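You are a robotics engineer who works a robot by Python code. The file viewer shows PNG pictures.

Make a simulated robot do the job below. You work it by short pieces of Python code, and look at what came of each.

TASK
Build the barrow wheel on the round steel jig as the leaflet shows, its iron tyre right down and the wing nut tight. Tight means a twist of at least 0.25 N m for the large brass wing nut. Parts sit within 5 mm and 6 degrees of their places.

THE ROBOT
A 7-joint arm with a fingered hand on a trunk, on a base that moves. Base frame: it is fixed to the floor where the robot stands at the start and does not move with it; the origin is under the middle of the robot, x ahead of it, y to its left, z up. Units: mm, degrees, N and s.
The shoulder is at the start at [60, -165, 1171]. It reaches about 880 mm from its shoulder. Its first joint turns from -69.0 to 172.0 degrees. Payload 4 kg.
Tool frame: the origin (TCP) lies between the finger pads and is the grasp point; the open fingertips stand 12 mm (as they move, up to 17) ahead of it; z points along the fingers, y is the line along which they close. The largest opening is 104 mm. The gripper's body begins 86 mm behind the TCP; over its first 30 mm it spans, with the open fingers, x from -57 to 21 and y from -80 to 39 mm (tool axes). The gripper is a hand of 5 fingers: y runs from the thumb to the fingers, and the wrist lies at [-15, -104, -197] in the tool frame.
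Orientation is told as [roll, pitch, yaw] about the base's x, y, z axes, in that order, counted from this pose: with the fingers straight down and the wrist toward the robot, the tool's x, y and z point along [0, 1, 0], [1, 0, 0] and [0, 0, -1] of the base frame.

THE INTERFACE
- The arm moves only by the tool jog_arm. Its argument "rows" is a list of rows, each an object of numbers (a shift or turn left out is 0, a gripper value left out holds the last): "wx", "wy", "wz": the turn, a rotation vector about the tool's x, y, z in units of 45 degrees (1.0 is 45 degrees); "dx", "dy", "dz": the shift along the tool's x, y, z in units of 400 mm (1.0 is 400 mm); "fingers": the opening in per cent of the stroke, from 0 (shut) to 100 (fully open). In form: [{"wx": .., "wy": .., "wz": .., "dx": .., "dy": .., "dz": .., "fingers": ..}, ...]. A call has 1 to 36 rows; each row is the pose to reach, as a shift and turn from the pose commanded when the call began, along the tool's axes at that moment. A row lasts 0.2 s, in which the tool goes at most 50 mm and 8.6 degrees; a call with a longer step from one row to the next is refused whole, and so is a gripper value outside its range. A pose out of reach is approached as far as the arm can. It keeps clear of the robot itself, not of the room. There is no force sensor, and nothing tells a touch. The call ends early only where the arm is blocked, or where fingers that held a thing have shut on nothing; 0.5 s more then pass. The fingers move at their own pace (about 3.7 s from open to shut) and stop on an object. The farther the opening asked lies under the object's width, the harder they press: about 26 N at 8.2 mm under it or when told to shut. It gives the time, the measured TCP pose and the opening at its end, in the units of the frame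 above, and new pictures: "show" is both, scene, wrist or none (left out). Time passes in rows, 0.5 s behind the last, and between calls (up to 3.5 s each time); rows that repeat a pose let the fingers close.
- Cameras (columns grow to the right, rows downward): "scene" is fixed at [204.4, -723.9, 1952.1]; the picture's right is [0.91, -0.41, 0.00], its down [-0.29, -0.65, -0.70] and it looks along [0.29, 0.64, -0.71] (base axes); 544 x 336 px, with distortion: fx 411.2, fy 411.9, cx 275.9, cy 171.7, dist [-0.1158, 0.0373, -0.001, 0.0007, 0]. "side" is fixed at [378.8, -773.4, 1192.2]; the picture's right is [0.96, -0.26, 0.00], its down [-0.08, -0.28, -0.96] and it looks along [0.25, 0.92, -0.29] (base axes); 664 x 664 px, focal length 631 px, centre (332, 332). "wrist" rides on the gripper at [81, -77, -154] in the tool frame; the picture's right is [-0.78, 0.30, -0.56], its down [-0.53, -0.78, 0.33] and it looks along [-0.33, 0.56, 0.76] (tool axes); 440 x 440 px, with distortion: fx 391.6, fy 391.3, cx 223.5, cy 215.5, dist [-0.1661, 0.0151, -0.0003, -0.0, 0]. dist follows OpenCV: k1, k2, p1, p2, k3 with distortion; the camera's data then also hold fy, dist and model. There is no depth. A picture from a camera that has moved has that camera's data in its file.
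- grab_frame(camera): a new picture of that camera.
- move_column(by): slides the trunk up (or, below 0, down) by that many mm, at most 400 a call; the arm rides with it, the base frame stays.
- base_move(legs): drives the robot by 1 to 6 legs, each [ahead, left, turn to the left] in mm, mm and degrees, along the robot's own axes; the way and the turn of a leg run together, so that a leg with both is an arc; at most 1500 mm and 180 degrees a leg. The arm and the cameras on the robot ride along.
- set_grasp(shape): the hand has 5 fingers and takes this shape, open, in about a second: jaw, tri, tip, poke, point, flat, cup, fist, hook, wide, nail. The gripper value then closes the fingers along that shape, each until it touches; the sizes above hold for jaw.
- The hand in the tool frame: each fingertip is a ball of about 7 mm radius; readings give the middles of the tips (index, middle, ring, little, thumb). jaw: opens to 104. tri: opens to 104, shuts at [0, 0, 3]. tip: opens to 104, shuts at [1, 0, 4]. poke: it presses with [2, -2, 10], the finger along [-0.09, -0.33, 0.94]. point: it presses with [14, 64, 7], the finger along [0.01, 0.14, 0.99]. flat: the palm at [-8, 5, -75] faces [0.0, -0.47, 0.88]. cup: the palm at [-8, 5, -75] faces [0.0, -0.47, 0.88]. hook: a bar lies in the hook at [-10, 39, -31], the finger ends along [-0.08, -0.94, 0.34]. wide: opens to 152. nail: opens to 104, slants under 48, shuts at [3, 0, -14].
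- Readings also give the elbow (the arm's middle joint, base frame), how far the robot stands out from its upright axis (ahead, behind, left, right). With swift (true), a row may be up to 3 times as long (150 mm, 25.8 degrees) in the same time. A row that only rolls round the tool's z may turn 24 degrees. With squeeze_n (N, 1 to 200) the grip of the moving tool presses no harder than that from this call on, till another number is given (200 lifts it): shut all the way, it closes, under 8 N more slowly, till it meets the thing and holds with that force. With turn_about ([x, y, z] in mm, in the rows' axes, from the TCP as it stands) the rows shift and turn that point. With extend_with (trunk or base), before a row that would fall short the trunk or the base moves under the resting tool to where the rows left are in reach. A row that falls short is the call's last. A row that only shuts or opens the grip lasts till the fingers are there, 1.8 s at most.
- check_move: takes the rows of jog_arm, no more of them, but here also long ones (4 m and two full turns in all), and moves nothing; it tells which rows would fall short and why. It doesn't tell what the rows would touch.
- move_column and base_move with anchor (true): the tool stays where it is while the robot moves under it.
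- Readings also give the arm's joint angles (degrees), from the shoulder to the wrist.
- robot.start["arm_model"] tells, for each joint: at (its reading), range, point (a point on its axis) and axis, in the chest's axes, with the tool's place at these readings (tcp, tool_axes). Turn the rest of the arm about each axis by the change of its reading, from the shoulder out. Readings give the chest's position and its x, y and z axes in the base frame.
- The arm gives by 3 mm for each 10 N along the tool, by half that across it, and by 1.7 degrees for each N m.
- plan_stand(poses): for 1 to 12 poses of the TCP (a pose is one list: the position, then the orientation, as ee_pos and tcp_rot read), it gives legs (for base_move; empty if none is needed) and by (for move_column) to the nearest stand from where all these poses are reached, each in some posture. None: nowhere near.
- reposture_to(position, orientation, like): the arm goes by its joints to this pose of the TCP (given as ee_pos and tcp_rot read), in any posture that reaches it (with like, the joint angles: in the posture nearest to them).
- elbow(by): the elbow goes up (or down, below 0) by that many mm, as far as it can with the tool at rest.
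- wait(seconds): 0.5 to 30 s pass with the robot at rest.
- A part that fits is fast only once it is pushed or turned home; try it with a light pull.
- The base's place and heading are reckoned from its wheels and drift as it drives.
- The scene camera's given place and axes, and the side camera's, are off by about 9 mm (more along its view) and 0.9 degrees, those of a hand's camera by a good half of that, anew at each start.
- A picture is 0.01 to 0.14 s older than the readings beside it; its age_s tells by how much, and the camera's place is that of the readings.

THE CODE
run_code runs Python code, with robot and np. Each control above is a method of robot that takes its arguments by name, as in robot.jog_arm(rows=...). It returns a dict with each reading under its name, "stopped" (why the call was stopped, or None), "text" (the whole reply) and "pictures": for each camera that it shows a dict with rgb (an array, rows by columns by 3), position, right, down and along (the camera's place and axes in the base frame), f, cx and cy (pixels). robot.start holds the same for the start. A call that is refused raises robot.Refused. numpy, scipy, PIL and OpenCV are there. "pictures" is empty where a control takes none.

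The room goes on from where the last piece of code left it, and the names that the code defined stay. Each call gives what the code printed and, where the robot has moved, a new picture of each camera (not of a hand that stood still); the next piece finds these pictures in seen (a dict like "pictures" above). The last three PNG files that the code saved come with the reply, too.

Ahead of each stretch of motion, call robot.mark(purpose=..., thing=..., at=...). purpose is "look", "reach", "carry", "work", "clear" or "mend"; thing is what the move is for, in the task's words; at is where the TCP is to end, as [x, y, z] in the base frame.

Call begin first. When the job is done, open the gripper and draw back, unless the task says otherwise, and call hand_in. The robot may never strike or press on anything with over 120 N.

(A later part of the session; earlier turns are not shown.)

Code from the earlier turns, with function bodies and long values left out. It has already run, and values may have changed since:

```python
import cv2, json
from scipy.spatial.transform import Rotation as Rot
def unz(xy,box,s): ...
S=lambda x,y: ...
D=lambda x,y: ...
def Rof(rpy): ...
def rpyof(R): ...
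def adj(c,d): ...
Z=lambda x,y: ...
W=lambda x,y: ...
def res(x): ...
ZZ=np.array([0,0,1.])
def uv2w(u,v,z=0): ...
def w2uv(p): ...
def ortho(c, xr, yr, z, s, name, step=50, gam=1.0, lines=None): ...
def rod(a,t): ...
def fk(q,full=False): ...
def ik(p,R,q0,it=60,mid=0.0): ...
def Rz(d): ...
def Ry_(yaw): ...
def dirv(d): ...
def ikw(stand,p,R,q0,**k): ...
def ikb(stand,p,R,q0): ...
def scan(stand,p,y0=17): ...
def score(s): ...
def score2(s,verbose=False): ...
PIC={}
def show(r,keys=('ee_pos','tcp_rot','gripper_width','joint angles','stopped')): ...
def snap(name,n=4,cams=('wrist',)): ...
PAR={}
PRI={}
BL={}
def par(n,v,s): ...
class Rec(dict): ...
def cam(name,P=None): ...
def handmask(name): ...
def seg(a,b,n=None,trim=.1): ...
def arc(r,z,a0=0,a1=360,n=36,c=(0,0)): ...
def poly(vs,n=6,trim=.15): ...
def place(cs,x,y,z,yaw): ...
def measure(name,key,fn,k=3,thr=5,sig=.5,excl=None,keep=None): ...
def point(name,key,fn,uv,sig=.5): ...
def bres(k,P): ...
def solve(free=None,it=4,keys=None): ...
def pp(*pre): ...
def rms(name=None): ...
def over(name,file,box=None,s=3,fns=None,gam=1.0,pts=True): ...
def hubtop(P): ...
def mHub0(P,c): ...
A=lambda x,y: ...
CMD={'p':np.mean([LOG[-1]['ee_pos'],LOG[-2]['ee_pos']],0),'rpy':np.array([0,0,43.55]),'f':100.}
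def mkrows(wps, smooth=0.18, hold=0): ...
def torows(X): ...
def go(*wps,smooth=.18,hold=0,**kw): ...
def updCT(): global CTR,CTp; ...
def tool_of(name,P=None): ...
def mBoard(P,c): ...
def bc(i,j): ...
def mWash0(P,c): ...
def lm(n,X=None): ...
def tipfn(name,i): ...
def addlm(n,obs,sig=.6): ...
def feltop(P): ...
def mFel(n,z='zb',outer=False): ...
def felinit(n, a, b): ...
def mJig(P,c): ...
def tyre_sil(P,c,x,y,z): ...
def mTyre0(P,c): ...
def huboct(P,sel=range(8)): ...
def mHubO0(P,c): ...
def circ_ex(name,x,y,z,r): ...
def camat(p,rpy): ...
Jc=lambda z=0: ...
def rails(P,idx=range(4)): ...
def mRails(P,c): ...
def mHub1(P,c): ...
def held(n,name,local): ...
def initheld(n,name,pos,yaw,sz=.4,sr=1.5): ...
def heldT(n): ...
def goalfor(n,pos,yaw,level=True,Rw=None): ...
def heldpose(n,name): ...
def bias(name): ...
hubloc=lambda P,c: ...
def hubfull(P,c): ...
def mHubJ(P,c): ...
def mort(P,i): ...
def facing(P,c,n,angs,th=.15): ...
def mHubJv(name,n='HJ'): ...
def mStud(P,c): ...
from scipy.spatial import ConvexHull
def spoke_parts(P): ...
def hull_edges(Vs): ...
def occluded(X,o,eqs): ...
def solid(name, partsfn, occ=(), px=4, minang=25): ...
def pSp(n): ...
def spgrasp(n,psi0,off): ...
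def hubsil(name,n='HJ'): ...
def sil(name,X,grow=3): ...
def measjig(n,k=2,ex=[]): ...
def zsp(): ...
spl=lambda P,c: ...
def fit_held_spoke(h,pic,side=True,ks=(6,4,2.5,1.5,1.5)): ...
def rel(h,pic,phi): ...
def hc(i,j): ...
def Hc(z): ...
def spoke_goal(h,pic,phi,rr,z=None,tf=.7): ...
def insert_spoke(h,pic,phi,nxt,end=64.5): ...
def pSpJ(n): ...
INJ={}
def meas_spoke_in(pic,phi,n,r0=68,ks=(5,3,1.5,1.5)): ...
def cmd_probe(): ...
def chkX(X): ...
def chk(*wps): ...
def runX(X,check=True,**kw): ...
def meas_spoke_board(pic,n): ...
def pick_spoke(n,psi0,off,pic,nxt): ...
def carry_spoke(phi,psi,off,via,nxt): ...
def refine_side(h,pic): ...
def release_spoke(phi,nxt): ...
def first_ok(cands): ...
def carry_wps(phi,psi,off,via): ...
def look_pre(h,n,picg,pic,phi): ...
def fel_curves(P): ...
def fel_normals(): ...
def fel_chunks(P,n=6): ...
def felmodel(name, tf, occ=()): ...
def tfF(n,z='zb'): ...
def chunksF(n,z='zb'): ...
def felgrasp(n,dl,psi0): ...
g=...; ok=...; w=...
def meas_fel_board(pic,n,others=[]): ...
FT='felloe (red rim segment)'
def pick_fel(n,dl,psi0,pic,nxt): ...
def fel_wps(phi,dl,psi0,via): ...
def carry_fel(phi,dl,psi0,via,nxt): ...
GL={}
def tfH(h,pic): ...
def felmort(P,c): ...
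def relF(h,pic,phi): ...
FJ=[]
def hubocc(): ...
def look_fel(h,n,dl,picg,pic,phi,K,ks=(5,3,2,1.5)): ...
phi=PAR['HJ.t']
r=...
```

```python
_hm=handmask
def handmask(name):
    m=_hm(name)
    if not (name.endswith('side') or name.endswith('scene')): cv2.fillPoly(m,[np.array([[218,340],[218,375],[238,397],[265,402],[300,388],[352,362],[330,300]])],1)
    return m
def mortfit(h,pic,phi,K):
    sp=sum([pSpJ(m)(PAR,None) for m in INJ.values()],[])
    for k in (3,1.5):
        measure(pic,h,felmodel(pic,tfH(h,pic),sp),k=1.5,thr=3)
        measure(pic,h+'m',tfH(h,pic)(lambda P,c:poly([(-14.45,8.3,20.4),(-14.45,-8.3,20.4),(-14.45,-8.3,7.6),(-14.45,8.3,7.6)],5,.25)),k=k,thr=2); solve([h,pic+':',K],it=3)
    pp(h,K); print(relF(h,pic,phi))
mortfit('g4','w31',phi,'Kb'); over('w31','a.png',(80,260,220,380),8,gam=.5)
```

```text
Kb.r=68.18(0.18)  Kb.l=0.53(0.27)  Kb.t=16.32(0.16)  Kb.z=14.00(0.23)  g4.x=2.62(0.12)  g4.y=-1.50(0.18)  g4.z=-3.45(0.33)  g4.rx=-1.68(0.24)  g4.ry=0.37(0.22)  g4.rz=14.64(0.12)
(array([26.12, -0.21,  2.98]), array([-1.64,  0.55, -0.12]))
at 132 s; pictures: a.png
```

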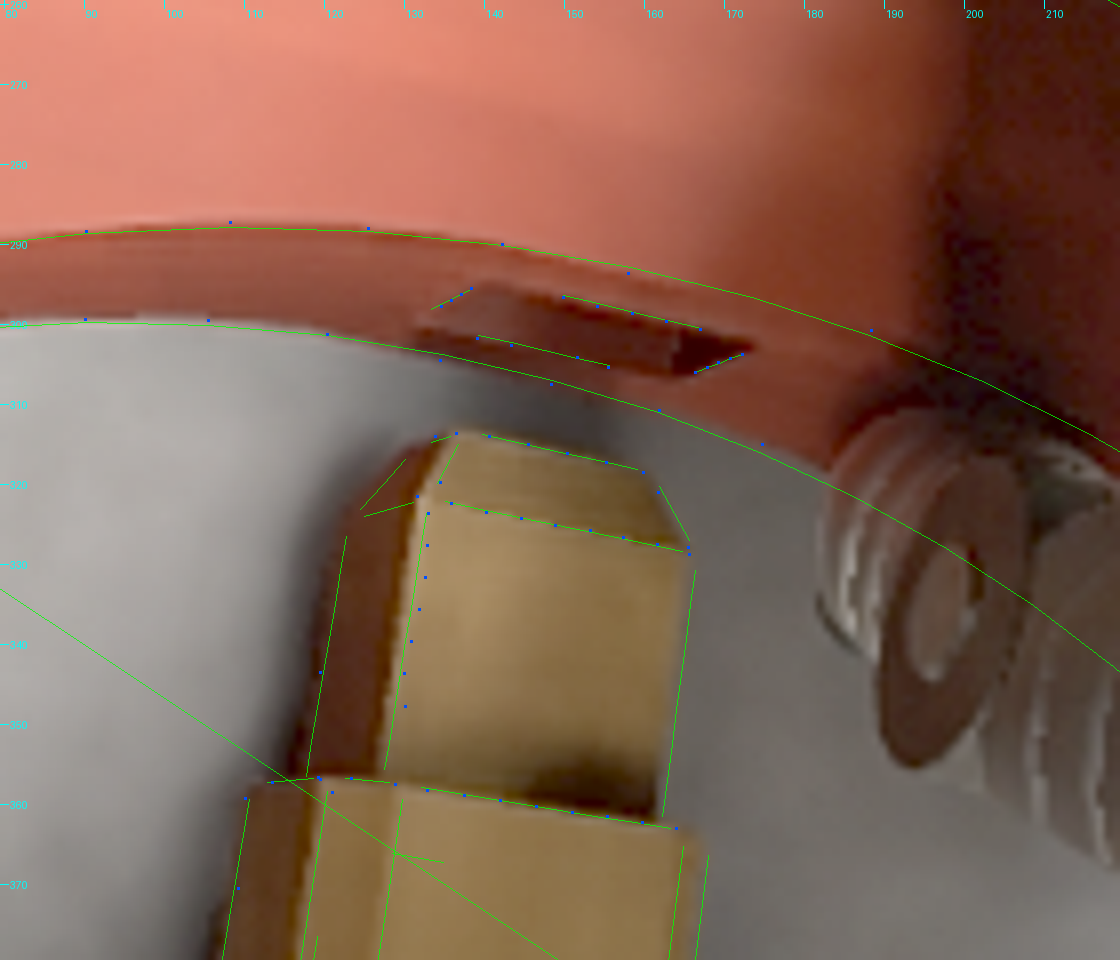

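```python
def fel_goal(h,pic,phi,off,lat=0,dz=.1,tf=.9):
    d,Ro=heldT(h); bp,be=bias(pic)
    Ro=Rot.from_euler('xyz',[PAR[h+'.rx']*tf,PAR[h+'.ry']*tf,PAR[h+'.rz']],degrees=True).as_matrix()
    Rh=Rz(phi)@Ro.T; e=Rot.from_matrix(Rh).as_euler('xyz',degrees=True); e[2]+=360*round((CMD['rpy'][2]-e[2])/360)
    return Jc(PAR['zj']+dz)+Rz(phi)@(GL[h]+[115+off,lat,0])-Rh@d-bp,e-be
def insert_fel(h,pic,phi,nxt,lat=0,end=-3.2):
    p1,e=fel_goal(h,pic,phi,22,lat); p2,_=fel_goal(h,pic,phi,end,0)
    robot.mark(purpose='work',thing=FT,at=list(p2))
    r=go(dict(p=p1,rpy=e,v=14),dict(p=p2,v=16),hold=1,smooth=.12); snap(nxt,cams=('wrist','side')); print(r['fingertips']); return r
def after_fel(h,pic,phi,G):
    sp=sum([pSpJ(m)(PAR,None) for m in INJ.values()],[]); oth=sum([chunksF(q,'zj') for q in FJ if q!=G],[])
    h2=h+'b'; GL[h2]=GL[h]
    for a in ['x','y','z','rx','ry','rz']: par(f'{h2}.{a}',PAR[f'{h}.{a}'],.5 if a in 'xyz' else .7)
    for k in (5,3,1.5):
        ch=tfH(h2,pic)(lambda P,c:fel_chunks(P))(PAR,None); measjig(pic,k,[sil(pic,v) for v in ch+sp+oth])
        for K in INJ.values(): measure(pic,K,solid(pic,pSpJ(K),occ=hubocc()+ch+oth),k=k,thr=3,sig=.8)
        measure(pic,h2,felmodel(pic,tfH(h2,pic),sp+oth),k=min(k,2.5),thr=3); solve([pic+':',h2],it=3)
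    pp(h2); d,e=relF(h2,pic,phi); print(bias(pic),d,e)
    c=Jc()+Rz(phi)@(d+[115,0,0]); par(G+'.x',c[0],1);par(G+'.y',c[1],1);par(G+'.t',phi+e[2],1)
    if G not in FJ: FJ.append(G)
    over(pic,'a.png',gam=.7); over(pic+'_side','b.png',(145,270,315,345),8,gam=.7,fns=[felmodel(pic+'_side',tfF(q,'zj'),sp+hubocc()) for q in FJ])
    for k in list(BL):
        if k[0]==pic: del BL[k]
r=insert_fel('g4','w31',phi,'w32',lat=.5); after_fel('g4','w32',phi,'Gb')
```

```text
t 135.4 cmd [637.96 582.52 843.77   1.68  -0.26   1.31  14.  ] err [ 1.84  1.58 -0.07] [-0.18  0.26 -0.31] w 24.4 q [79.6, 36.3, -98.8, 102.6, -136.9, 90.8, -65.1]
[[8.6, 20.2, 3.7], [-8.8, 20.2, 2.7], [-24.8, -4.9, -65.1], [-36.6, -5.6, -70.7], [0.2, -17.9, 1.7]]
g4b.x=3.01(0.18)  g4b.y=-1.33(0.47)  g4b.z=-3.42(0.44)  g4b.rx=-1.85(0.45)  g4b.ry=0.05(0.26)  g4b.rz=14.07(0.26)
(array([ 0.42,  1.95, -0.39]), array([ 0.02,  0.29, -0.21])) [-0.21 -0.15 -0.15] [-0.2  -0.34 -1.03]
at 135 s; pictures: scene, wrist, side, a.png, b.png
```

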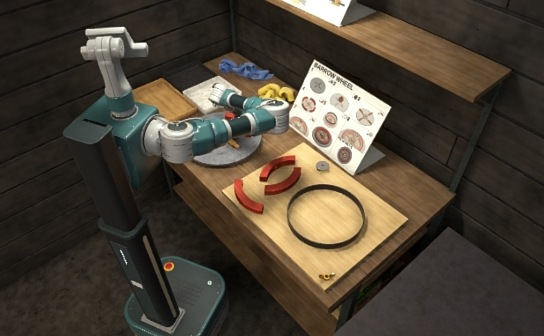

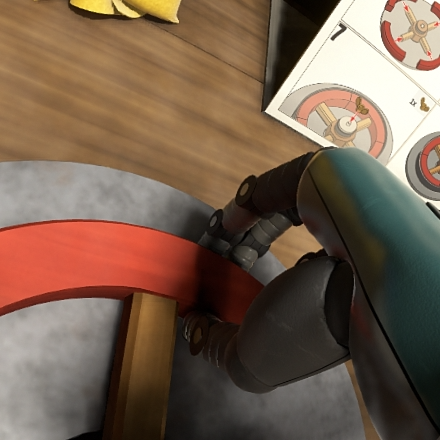

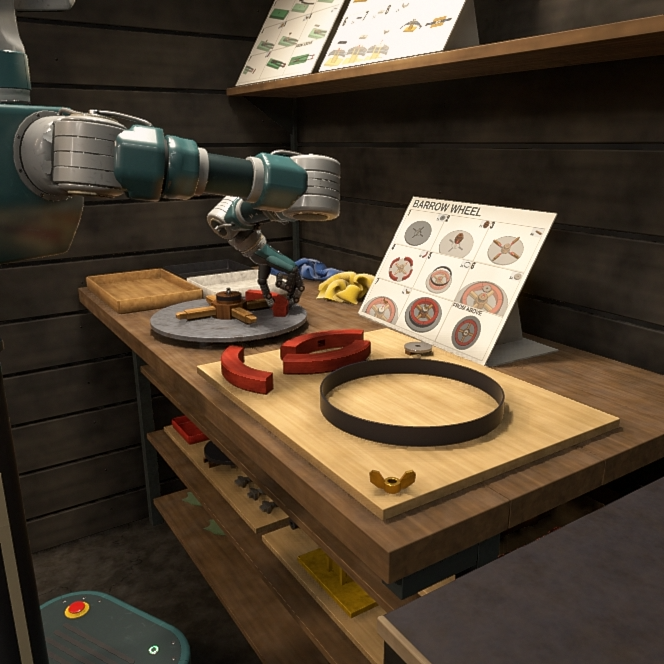

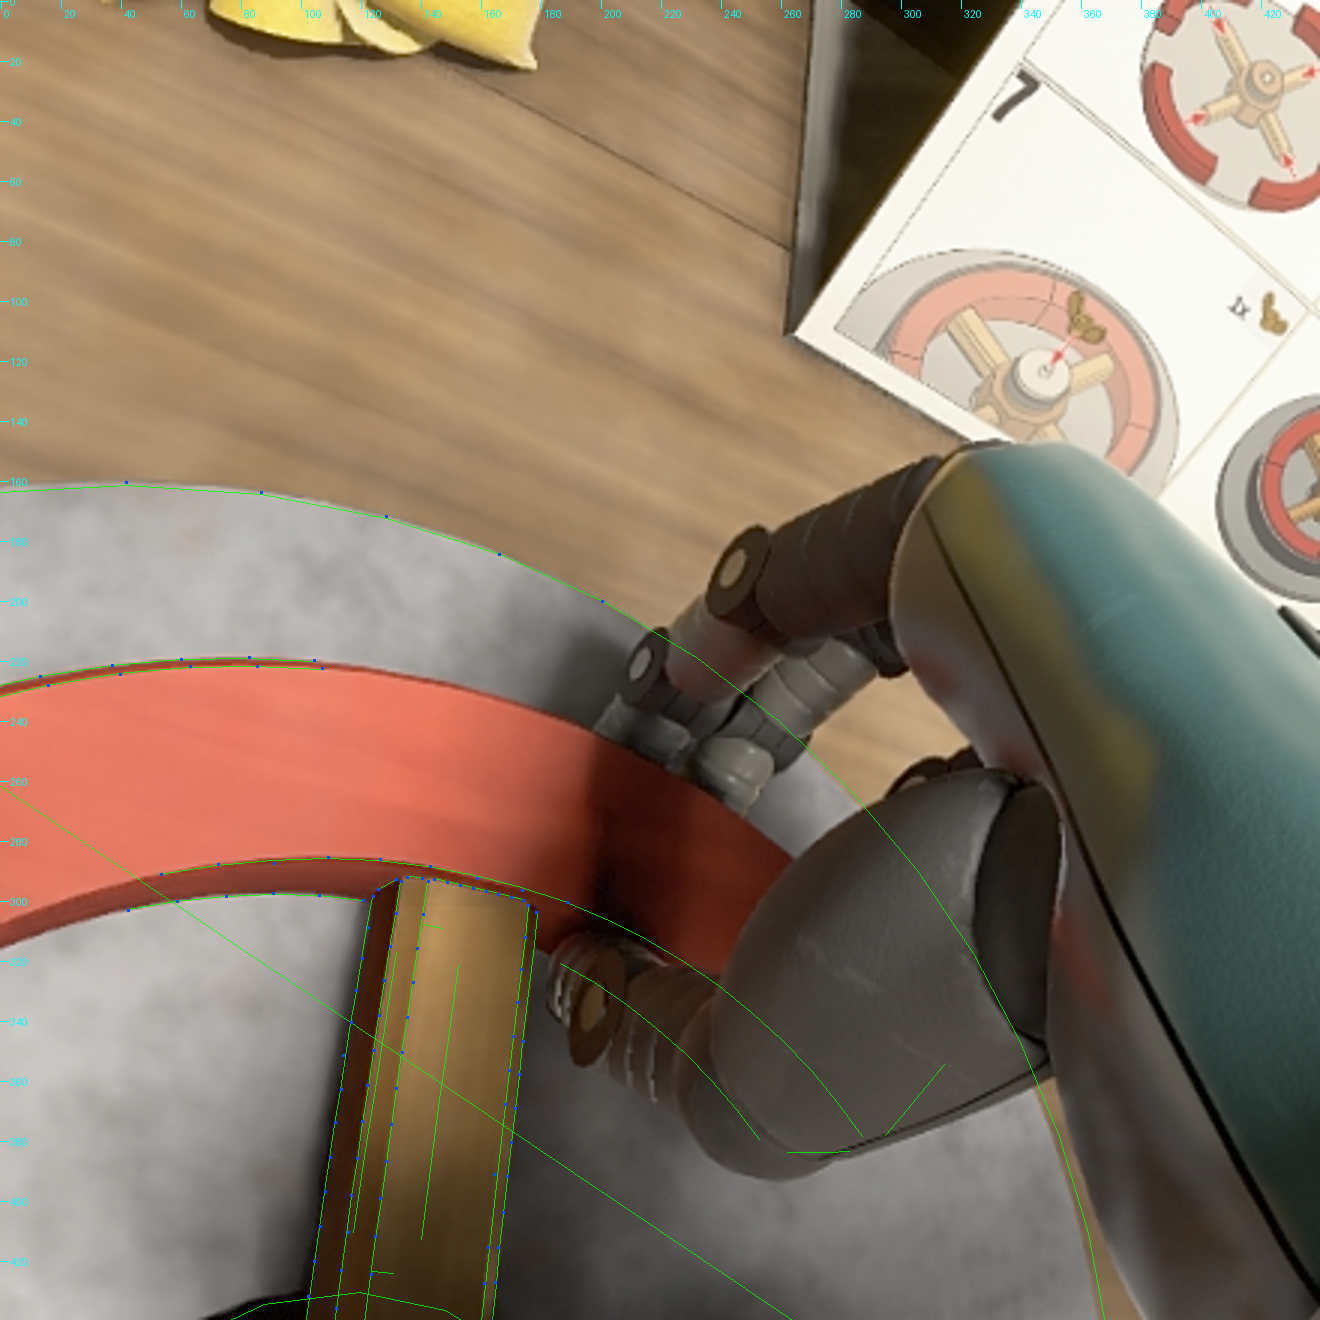

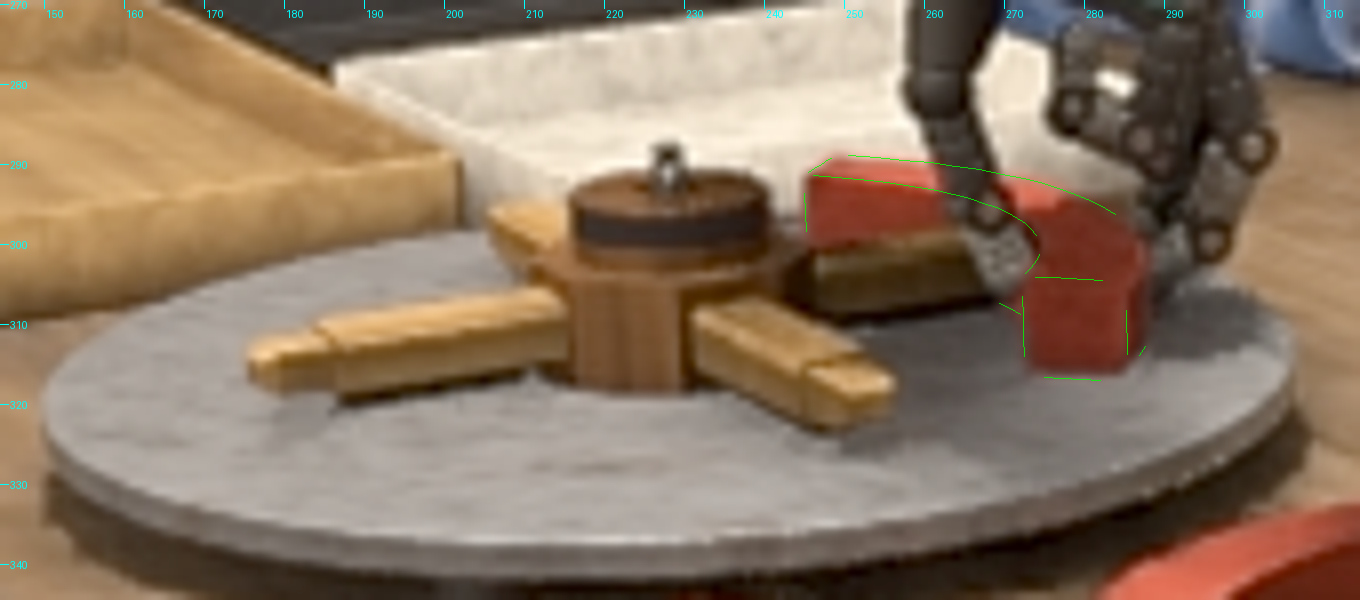

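```python
def release_fel(phi,nxt,dyaw=0):
    robot.mark(purpose='clear',thing=FT,at=[CMD['p'][0],CMD['p'][1],884])
    r=go(dict(d=2.3*dirv(phi),yaw=CMD['rpy'][2]+dyaw,t=.35),dict(f=37,fv=70),dict(t=.5),dict(z=884,v=120),smooth=.12); snap(nxt,cams=('wrist','side'))
release_fel(phi,'w33',.5)
phi=PAR['HJ.t']-90; via=[dict(p=[625,300,890],v=150)]
for dl in (-15,15):
    g,psi=felgrasp('F3',dl,-70)
    w=[dict(p=[680,420,895],f=40,yaw=-35),dict(p=g+[15,25,58],rpy=[0,0,psi]),dict(p=g+[0,0,40],v=100)]
    ok=chk(*w,dict(p=g,v=60),*fel_wps(phi,dl,-70,via)); print(dl,g,psi)
    if ok: break
if ok:
    robot.mark(purpose='reach',thing=FT,at=list(g))
    r=go(*w); snap('w34',cams=('wrist','side')); meas_fel_board('w34','F3',['F2'])
```

```text
t 138.4 cmd [640.17 583.16 884.     1.68  -0.26   1.81  37.  ] err [0.53 0.44 1.6 ] [-0.08  0.36 -0.31] w 40.5 q [83.2, 37.3, -96.7, 104.6, -133.3, 93.4, -67.6]
every row is in reach
-15 [628.74 208.24 832.62] -88.72018810282931
t 142.2 cmd [628.74 208.24 872.62   0.     0.   -88.72  40.  ] err [-0.04  1.46 -0.02] [-0.1  -0.2   0.42] w 41.9 q [88.2, 81.7, -108.1, 124.1, -104.3, 111.0, -3.9]
F3.x=658.44(0.06)  F3.y=211.53(0.04)  F3.t=-73.72(0.04)
(array([ 0.05,  1.63, -0.5 ]), array([-0.23, -0.16,  0.38]))
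at 142 s; pictures: scene, wrist, side, b.png
```

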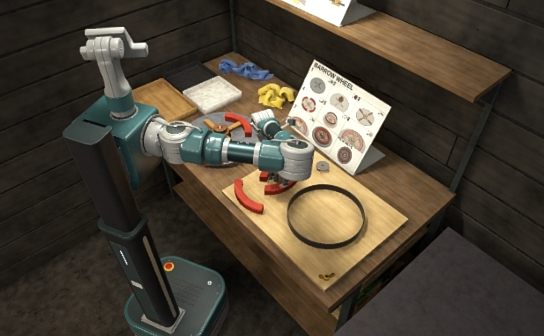

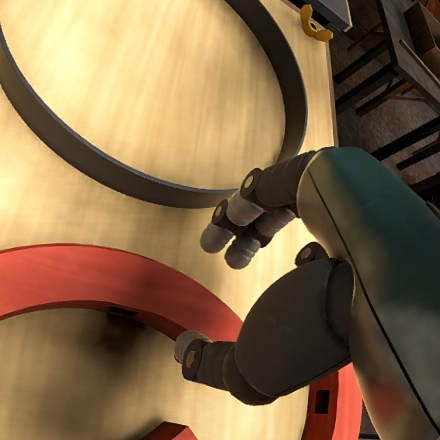

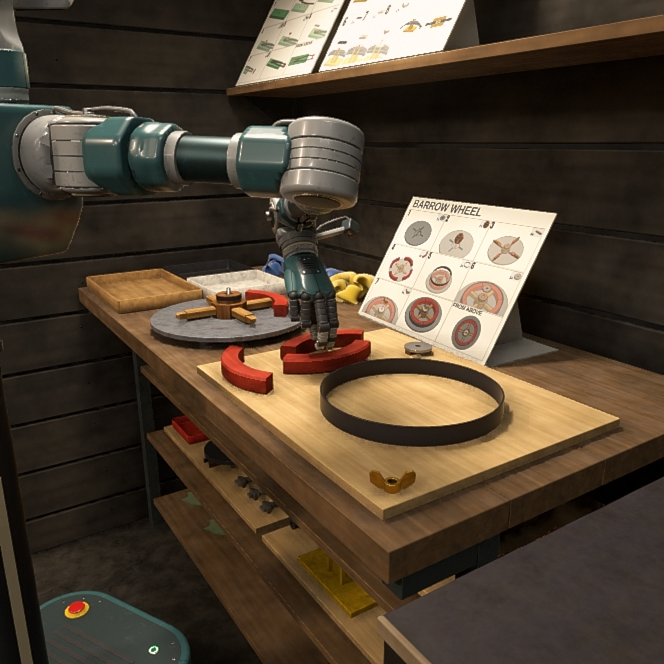

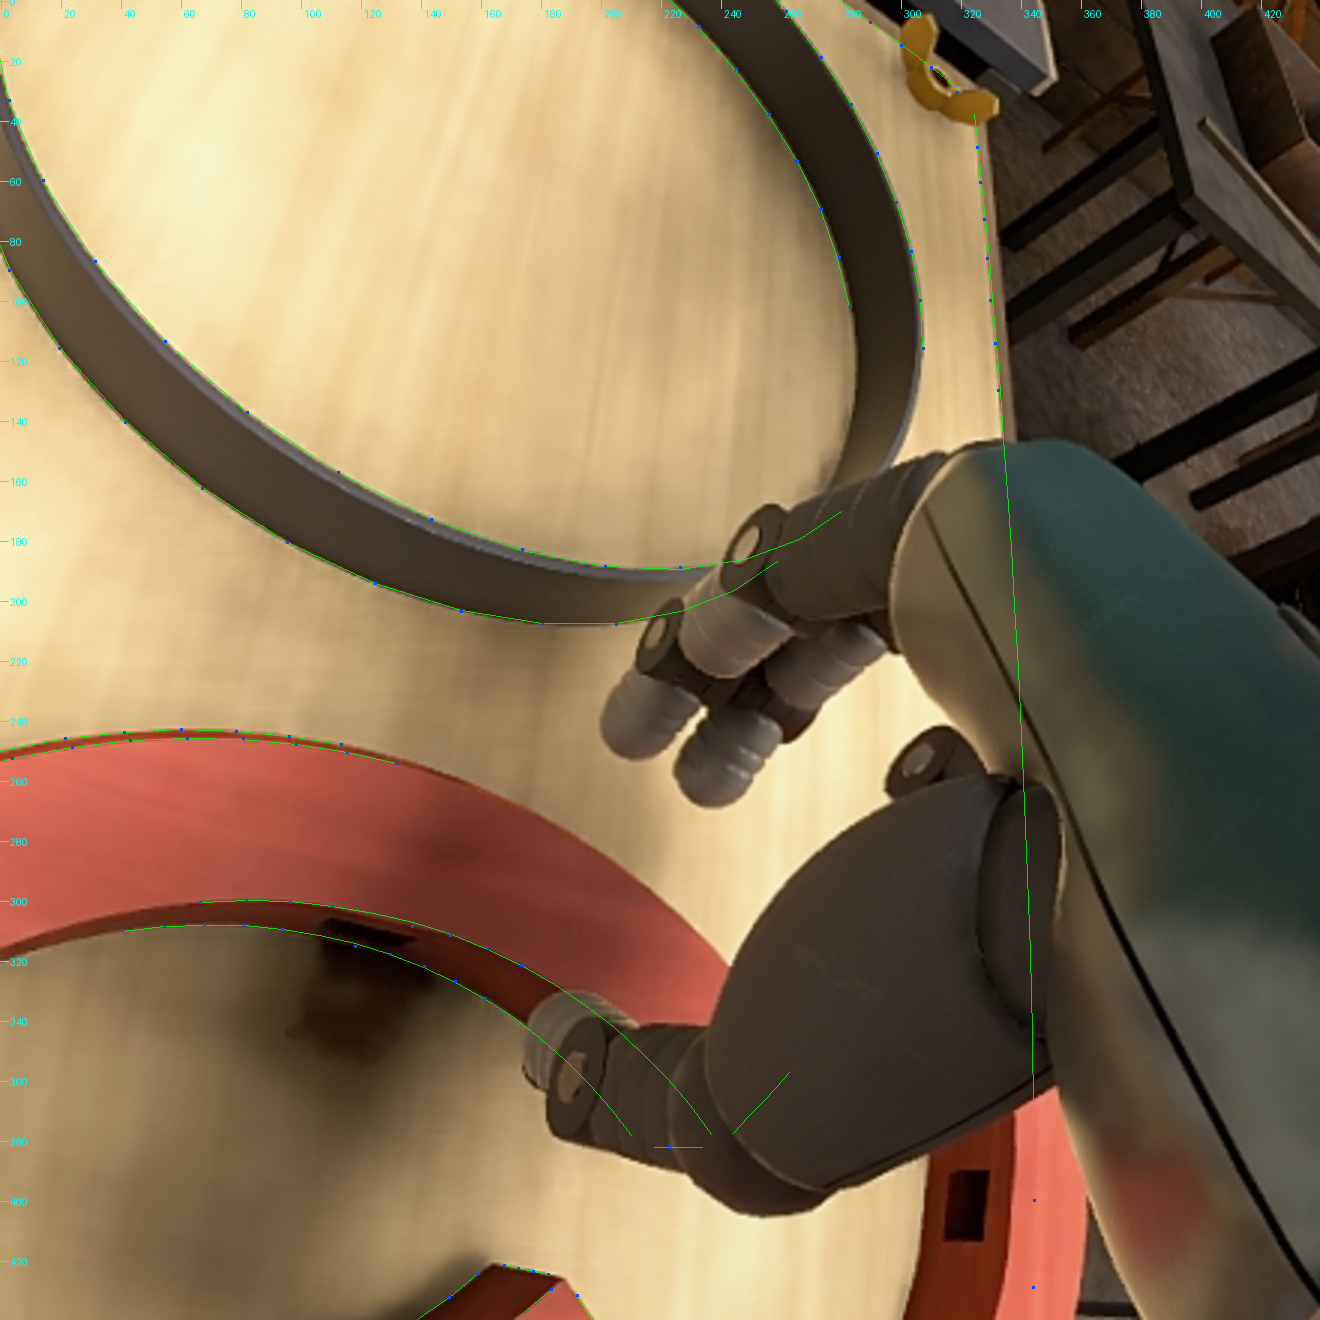

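```python
r=pick_fel('F3',-15,-70,'w34','w35')
if 22<r['gripper_width']<32:
    r=carry_fel(phi,-15,-70,via,'w36'); look_fel('g3','F3',-15,'w35','w36',phi,'Kc'); mortfit('g3','w36',phi,'Kc'); over('w36','a.png',gam=.7)
```

```text
t 146.4 cmd [628.69 206.62 833.13   0.16   0.11 -88.99  14.  ] err [0.71 0.28 1.67] [-0.26 -0.01 -0.01] w 23.1 q [83.4, 79.8, -110.1, 121.4, -107.5, 105.0, -2.6]
[[7.7, 18.5, 4.4], [-9.2, 20.4, 3.3], [-25.5, -6.3, -63.9], [-36.7, -5.6, -70.5], [0.2, -18.1, 2.3]]
t 150.3 cmd [536.65 441.74 847.5    0.16   0.11 -88.8   14.  ] err [0.55 1.06 0.9 ] [ 0.04  0.19 -0.1 ] w 23.1 q [91.6, 35.0, -114.3, 107.2, -81.0, 100.9, 24.1]
g3.x=2.52(0.00)  g3.y=-1.33(0.00)  g3.z=-4.43(0.00)  g3.rx=0.01(0.00)  g3.ry=-0.37(0.00)  g3.rz=15.28(0.00)
Kc.r=68.27(0.17)  Kc.l=-0.14(0.26)  Kc.t=-73.42(0.13)  Kc.z=14.18(0.22)  g3.x=2.94(0.17)  g3.y=-1.22(0.35)  g3.z=-4.41(0.26)  g3.rx=-2.06(0.15)  g3.ry=0.50(0.22)  g3.rz=13.99(0.20)
(array([0.62, 1.9 , 0.72]), array([-0.12,  0.34, -0.1 ])) (array([26.21, -0.87,  2.74]), array([-1.91,  0.93, -1.11]))
Kc.r=68.29(0.17)  Kc.l=-0.13(0.25)  Kc.t=-73.41(0.13)  Kc.z=14.17(0.22)  g3.x=2.51(0.11)  g3.y=-1.34(0.17)  g3.z=-4.48(0.26)  g3.rx=-1.97(0.14)  g3.ry=0.69(0.20)  g3.rz=13.70(0.10)
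(array([25.89, -0.87,  2.66]), array([-1.82,  1.11, -1.39]))
at 150 s; pictures: scene, wrist, side, b.png, a.png
```

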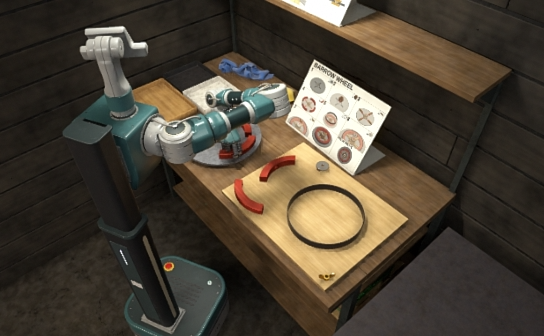

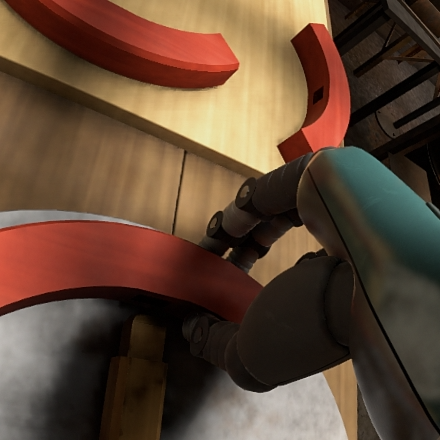

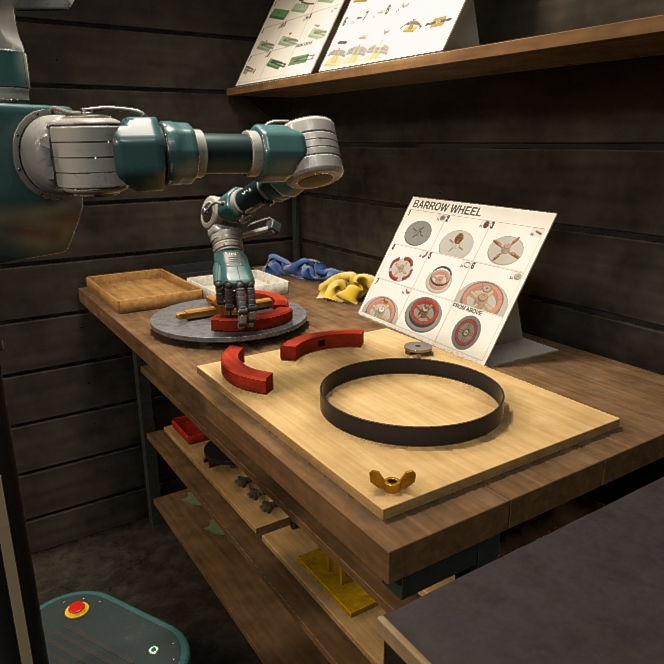

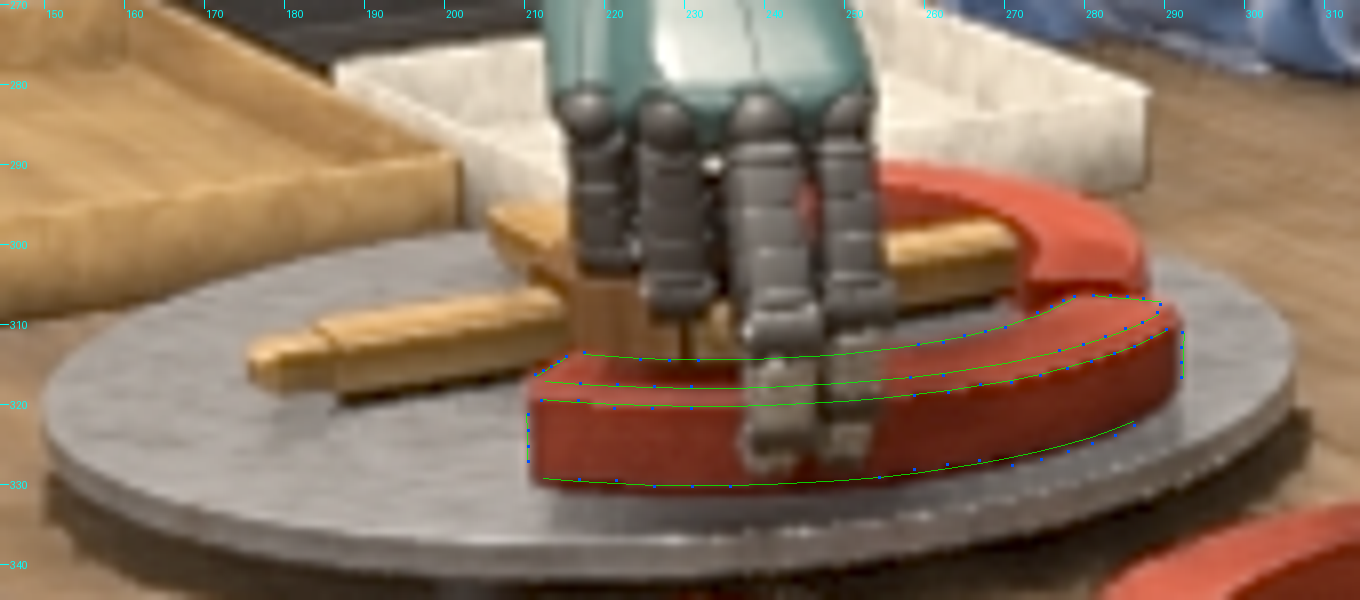

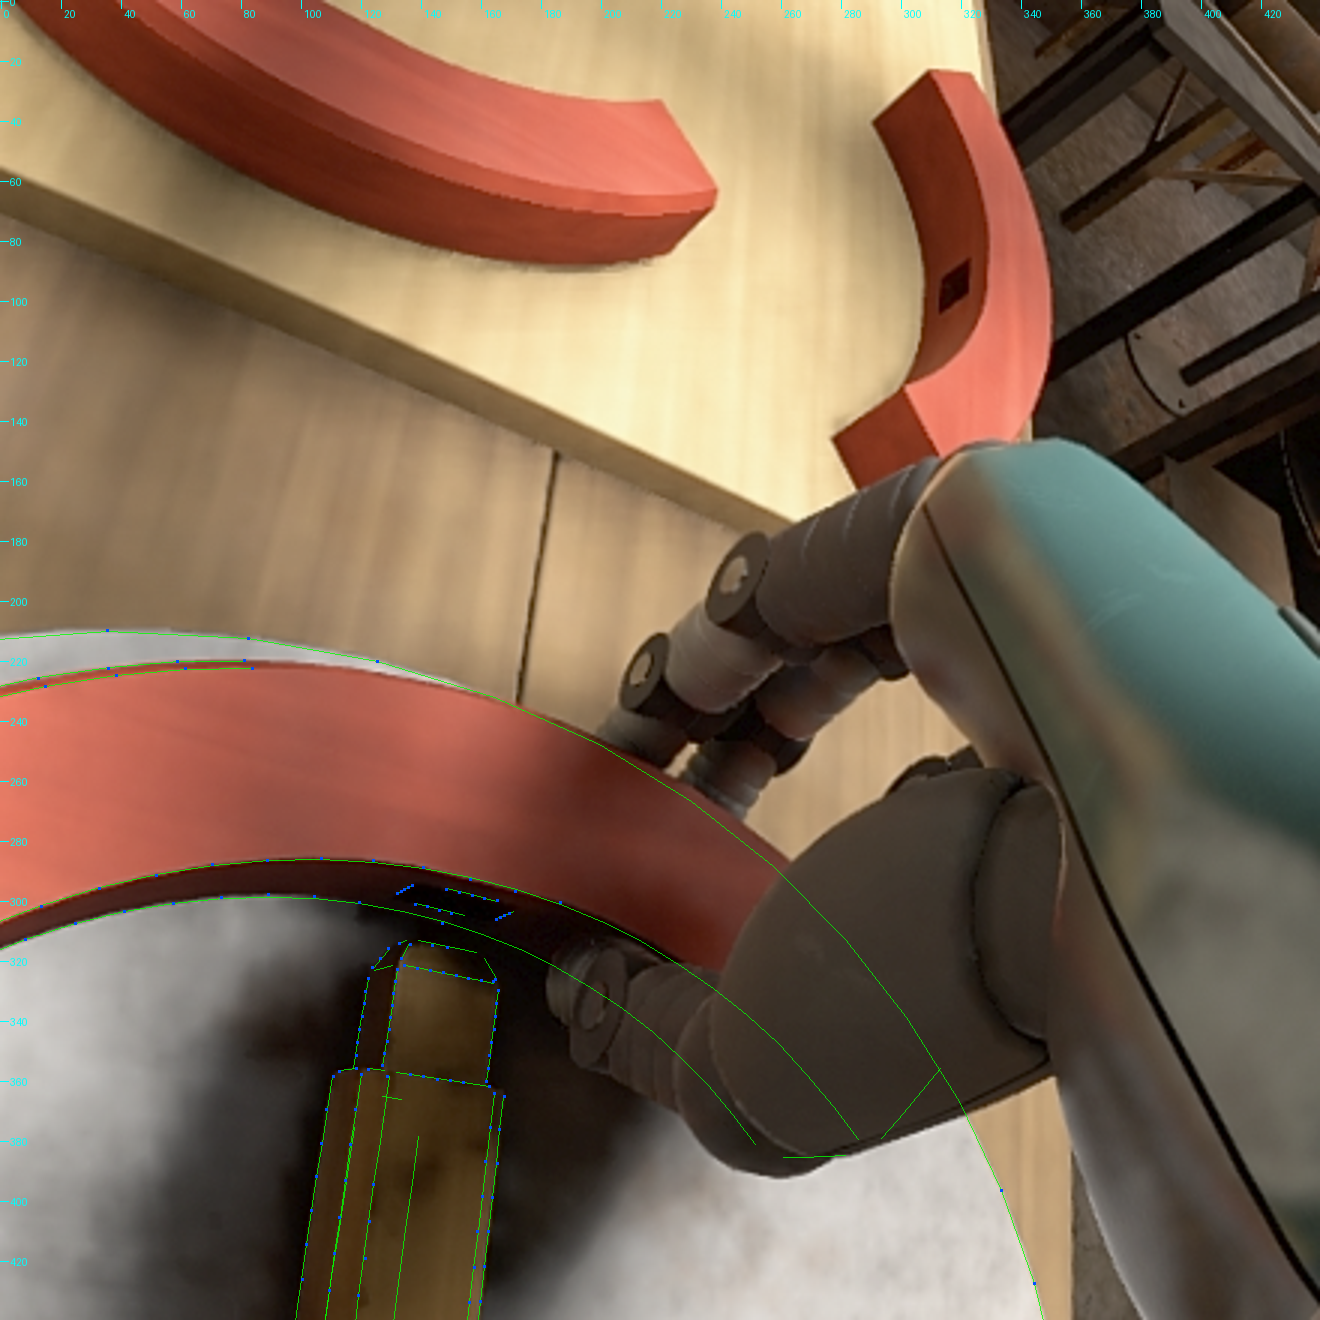

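```python
r=insert_fel('g3','w36',phi,'w37',lat=0); after_fel('g3','w37',phi,'Gc')
```

```text
t 153.1 cmd [528.72 469.45 843.95   1.98  -0.52 -87.42  14.  ] err [ 0.88 -1.25  1.35] [-0.28  0.12 -0.38] w 22.6 q [90.6, 29.5, -113.7, 103.3, -80.9, 101.9, 25.1]
[[7.7, 18.5, 4.4], [-10.7, 20.0, 2.6], [-24.6, -4.1, -66.4], [-37.0, -5.1, -70.4], [0.2, -18.1, 2.3]]
g3b.x=3.01(0.18)  g3b.y=-1.26(0.47)  g3b.z=-4.30(0.44)  g3b.rx=-1.65(0.39)  g3b.ry=0.36(0.25)  g3b.rz=13.47(0.25)
(array([1.11, 0.68, 0.94]), array([-0.25,  0.22, -0.12])) [-1.2   0.04  0.58] [-0.02 -0.34 -0.26]
at 153 s; pictures: scene, wrist, side, a.png, b.png
```

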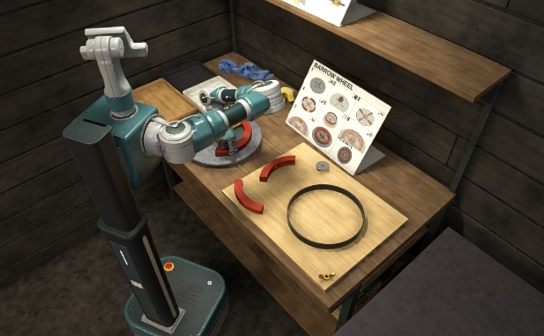

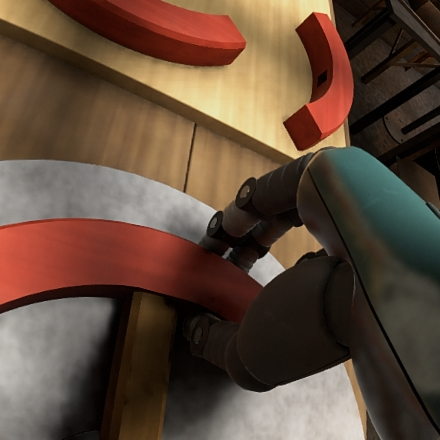

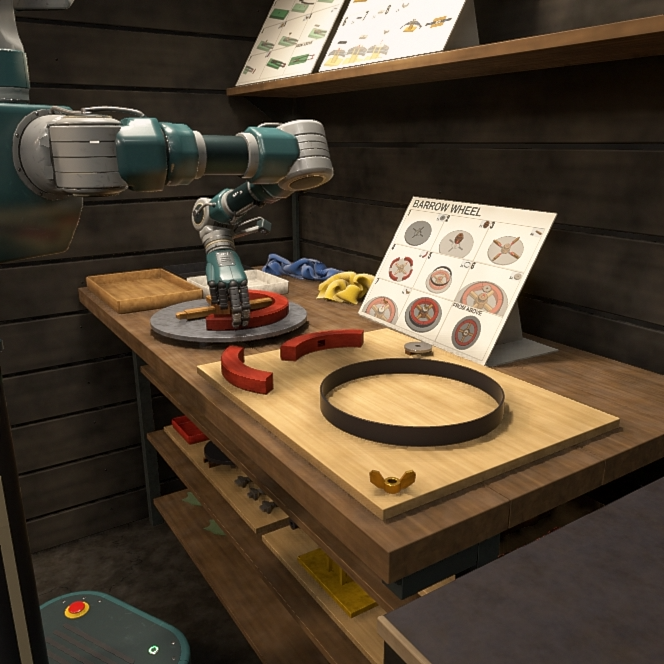

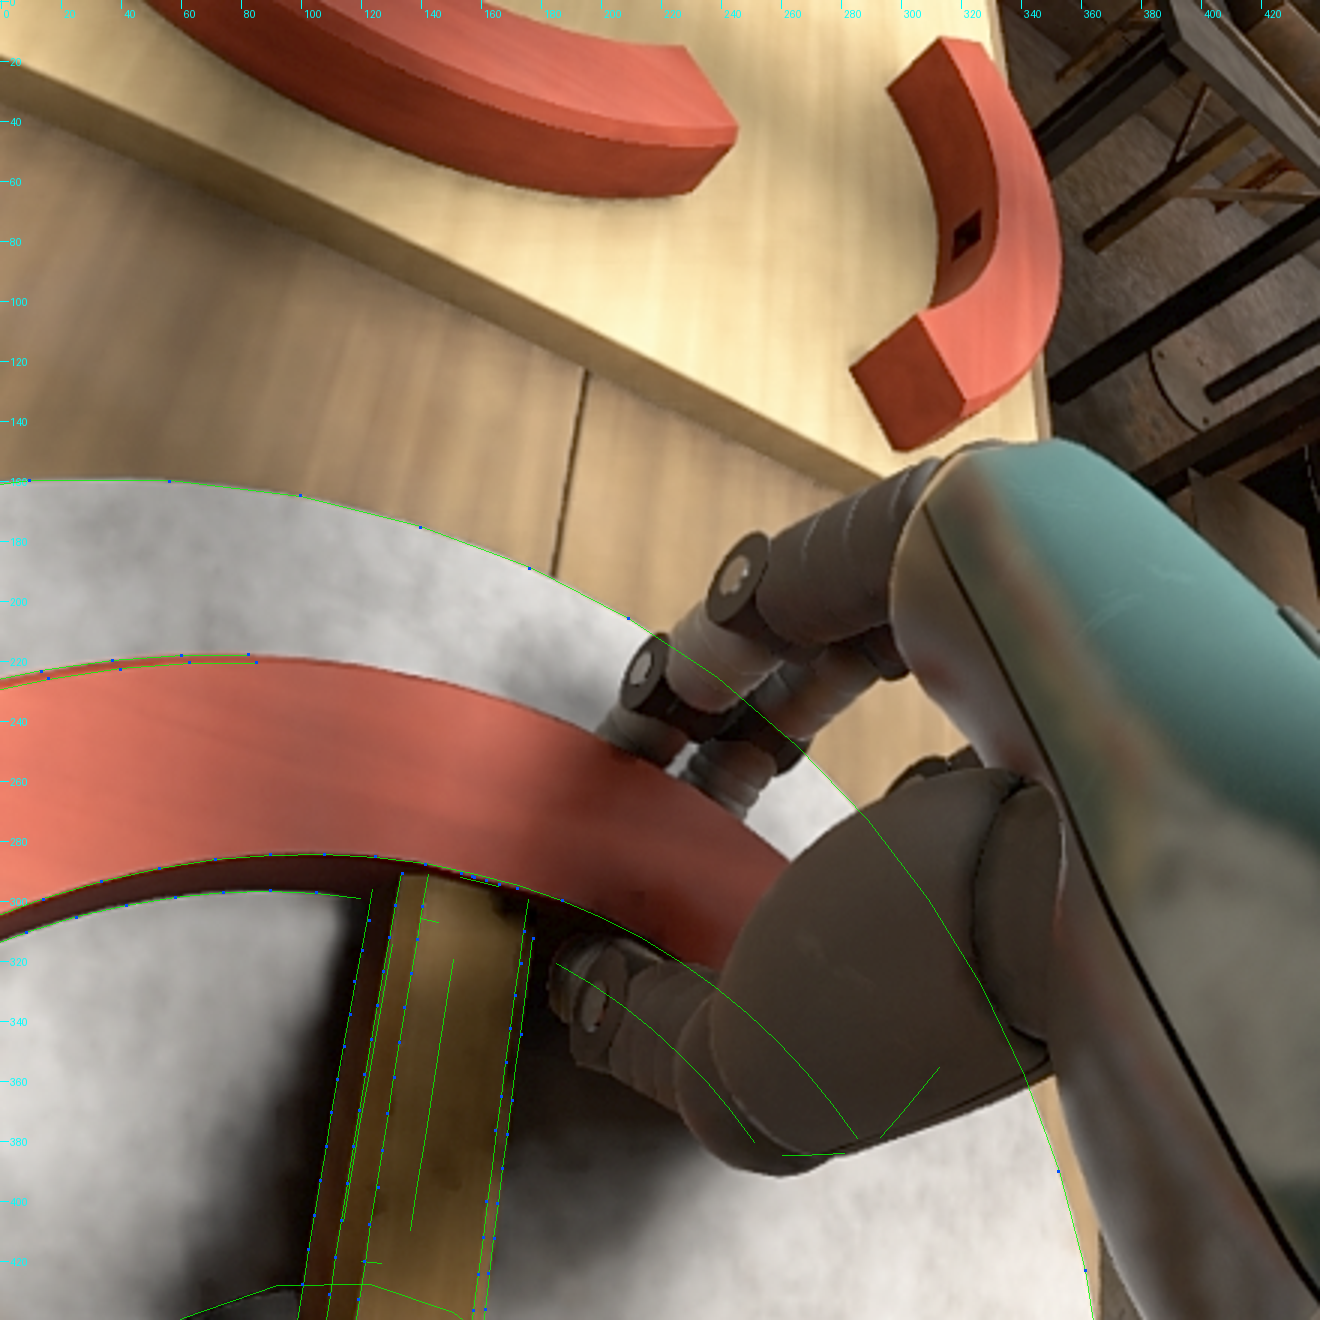

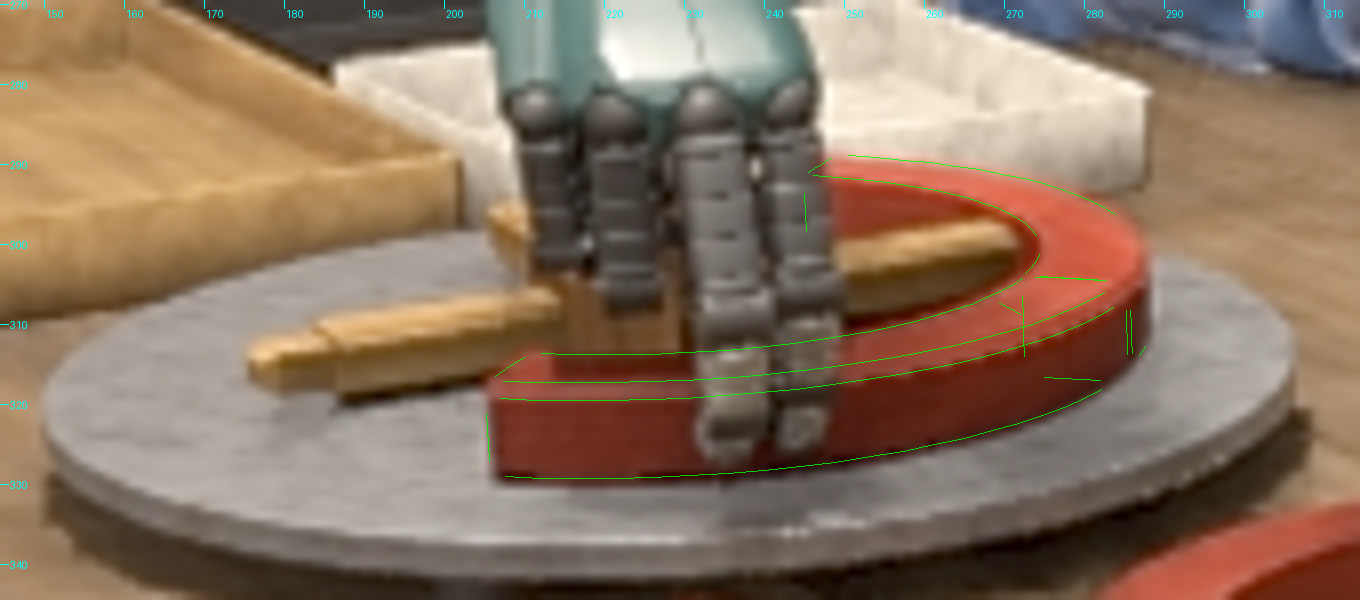

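```python
def release_fel(phi,nxt,dyaw=0,back=1.5):
    robot.mark(purpose='clear',thing=FT,at=[CMD['p'][0],CMD['p'][1],884])
    r=go(dict(d=back*dirv(phi),yaw=CMD['rpy'][2]+dyaw,t=.3),dict(f=37,fv=70),dict(t=.5),dict(z=884,v=120),smooth=.12); snap(nxt,cams=('wrist','side'))
release_fel(phi,'w38',0)
phi=PAR['HJ.t']+90; dl=20
g,psi=felgrasp('F2',dl,-60); print(g,psi)
w=[dict(p=g+[-15,25,55],rpy=[0,0,psi],f=40),dict(p=g+[0,0,40],v=100)]
for via in ([dict(p=[570,420,922],v=160),dict(p=[470,660,922],v=180)],[dict(p=[570,420,915],v=160,yaw=-45),dict(p=[470,660,915],v=180,yaw=-40)]):
    ok=chk(*w,dict(p=g,v=60),*fel_wps(phi,dl,-60,via))
    if ok: break
if ok:
    robot.mark(purpose='reach',thing=FT,at=list(g))
    r=go(*w); snap('w39',cams=('wrist','side')); meas_fel_board('w39','F2')
```

```text
t 156.0 cmd [529.14 468.01 884.     1.98  -0.52 -87.42  37.  ] err [0.36 0.59 1.3 ] [-0.28  0.32 -0.08] w 39.5 q [98.0, 29.8, -115.5, 106.1, -75.0, 102.2, 24.9]
[619.49 311.71 832.62] -53.93650832260619
every row is in reach
t 158.3 cmd [619.49 311.71 872.62   0.     0.   -53.94  40.  ] err [-0.09  0.69 -1.42] [0.1  0.1  0.04] w 41.5 q [107.0, 61.8, -130.8, 128.8, -110.4, 100.9, -14.8]
F2.x=656.73(0.06)  F2.y=327.43(0.04)  F2.t=-253.94(0.03)
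(array([-0.71,  1.54, -0.9 ]), array([0.11, 0.18, 0.12]))
at 158 s; pictures: scene, wrist, side, b.png
```

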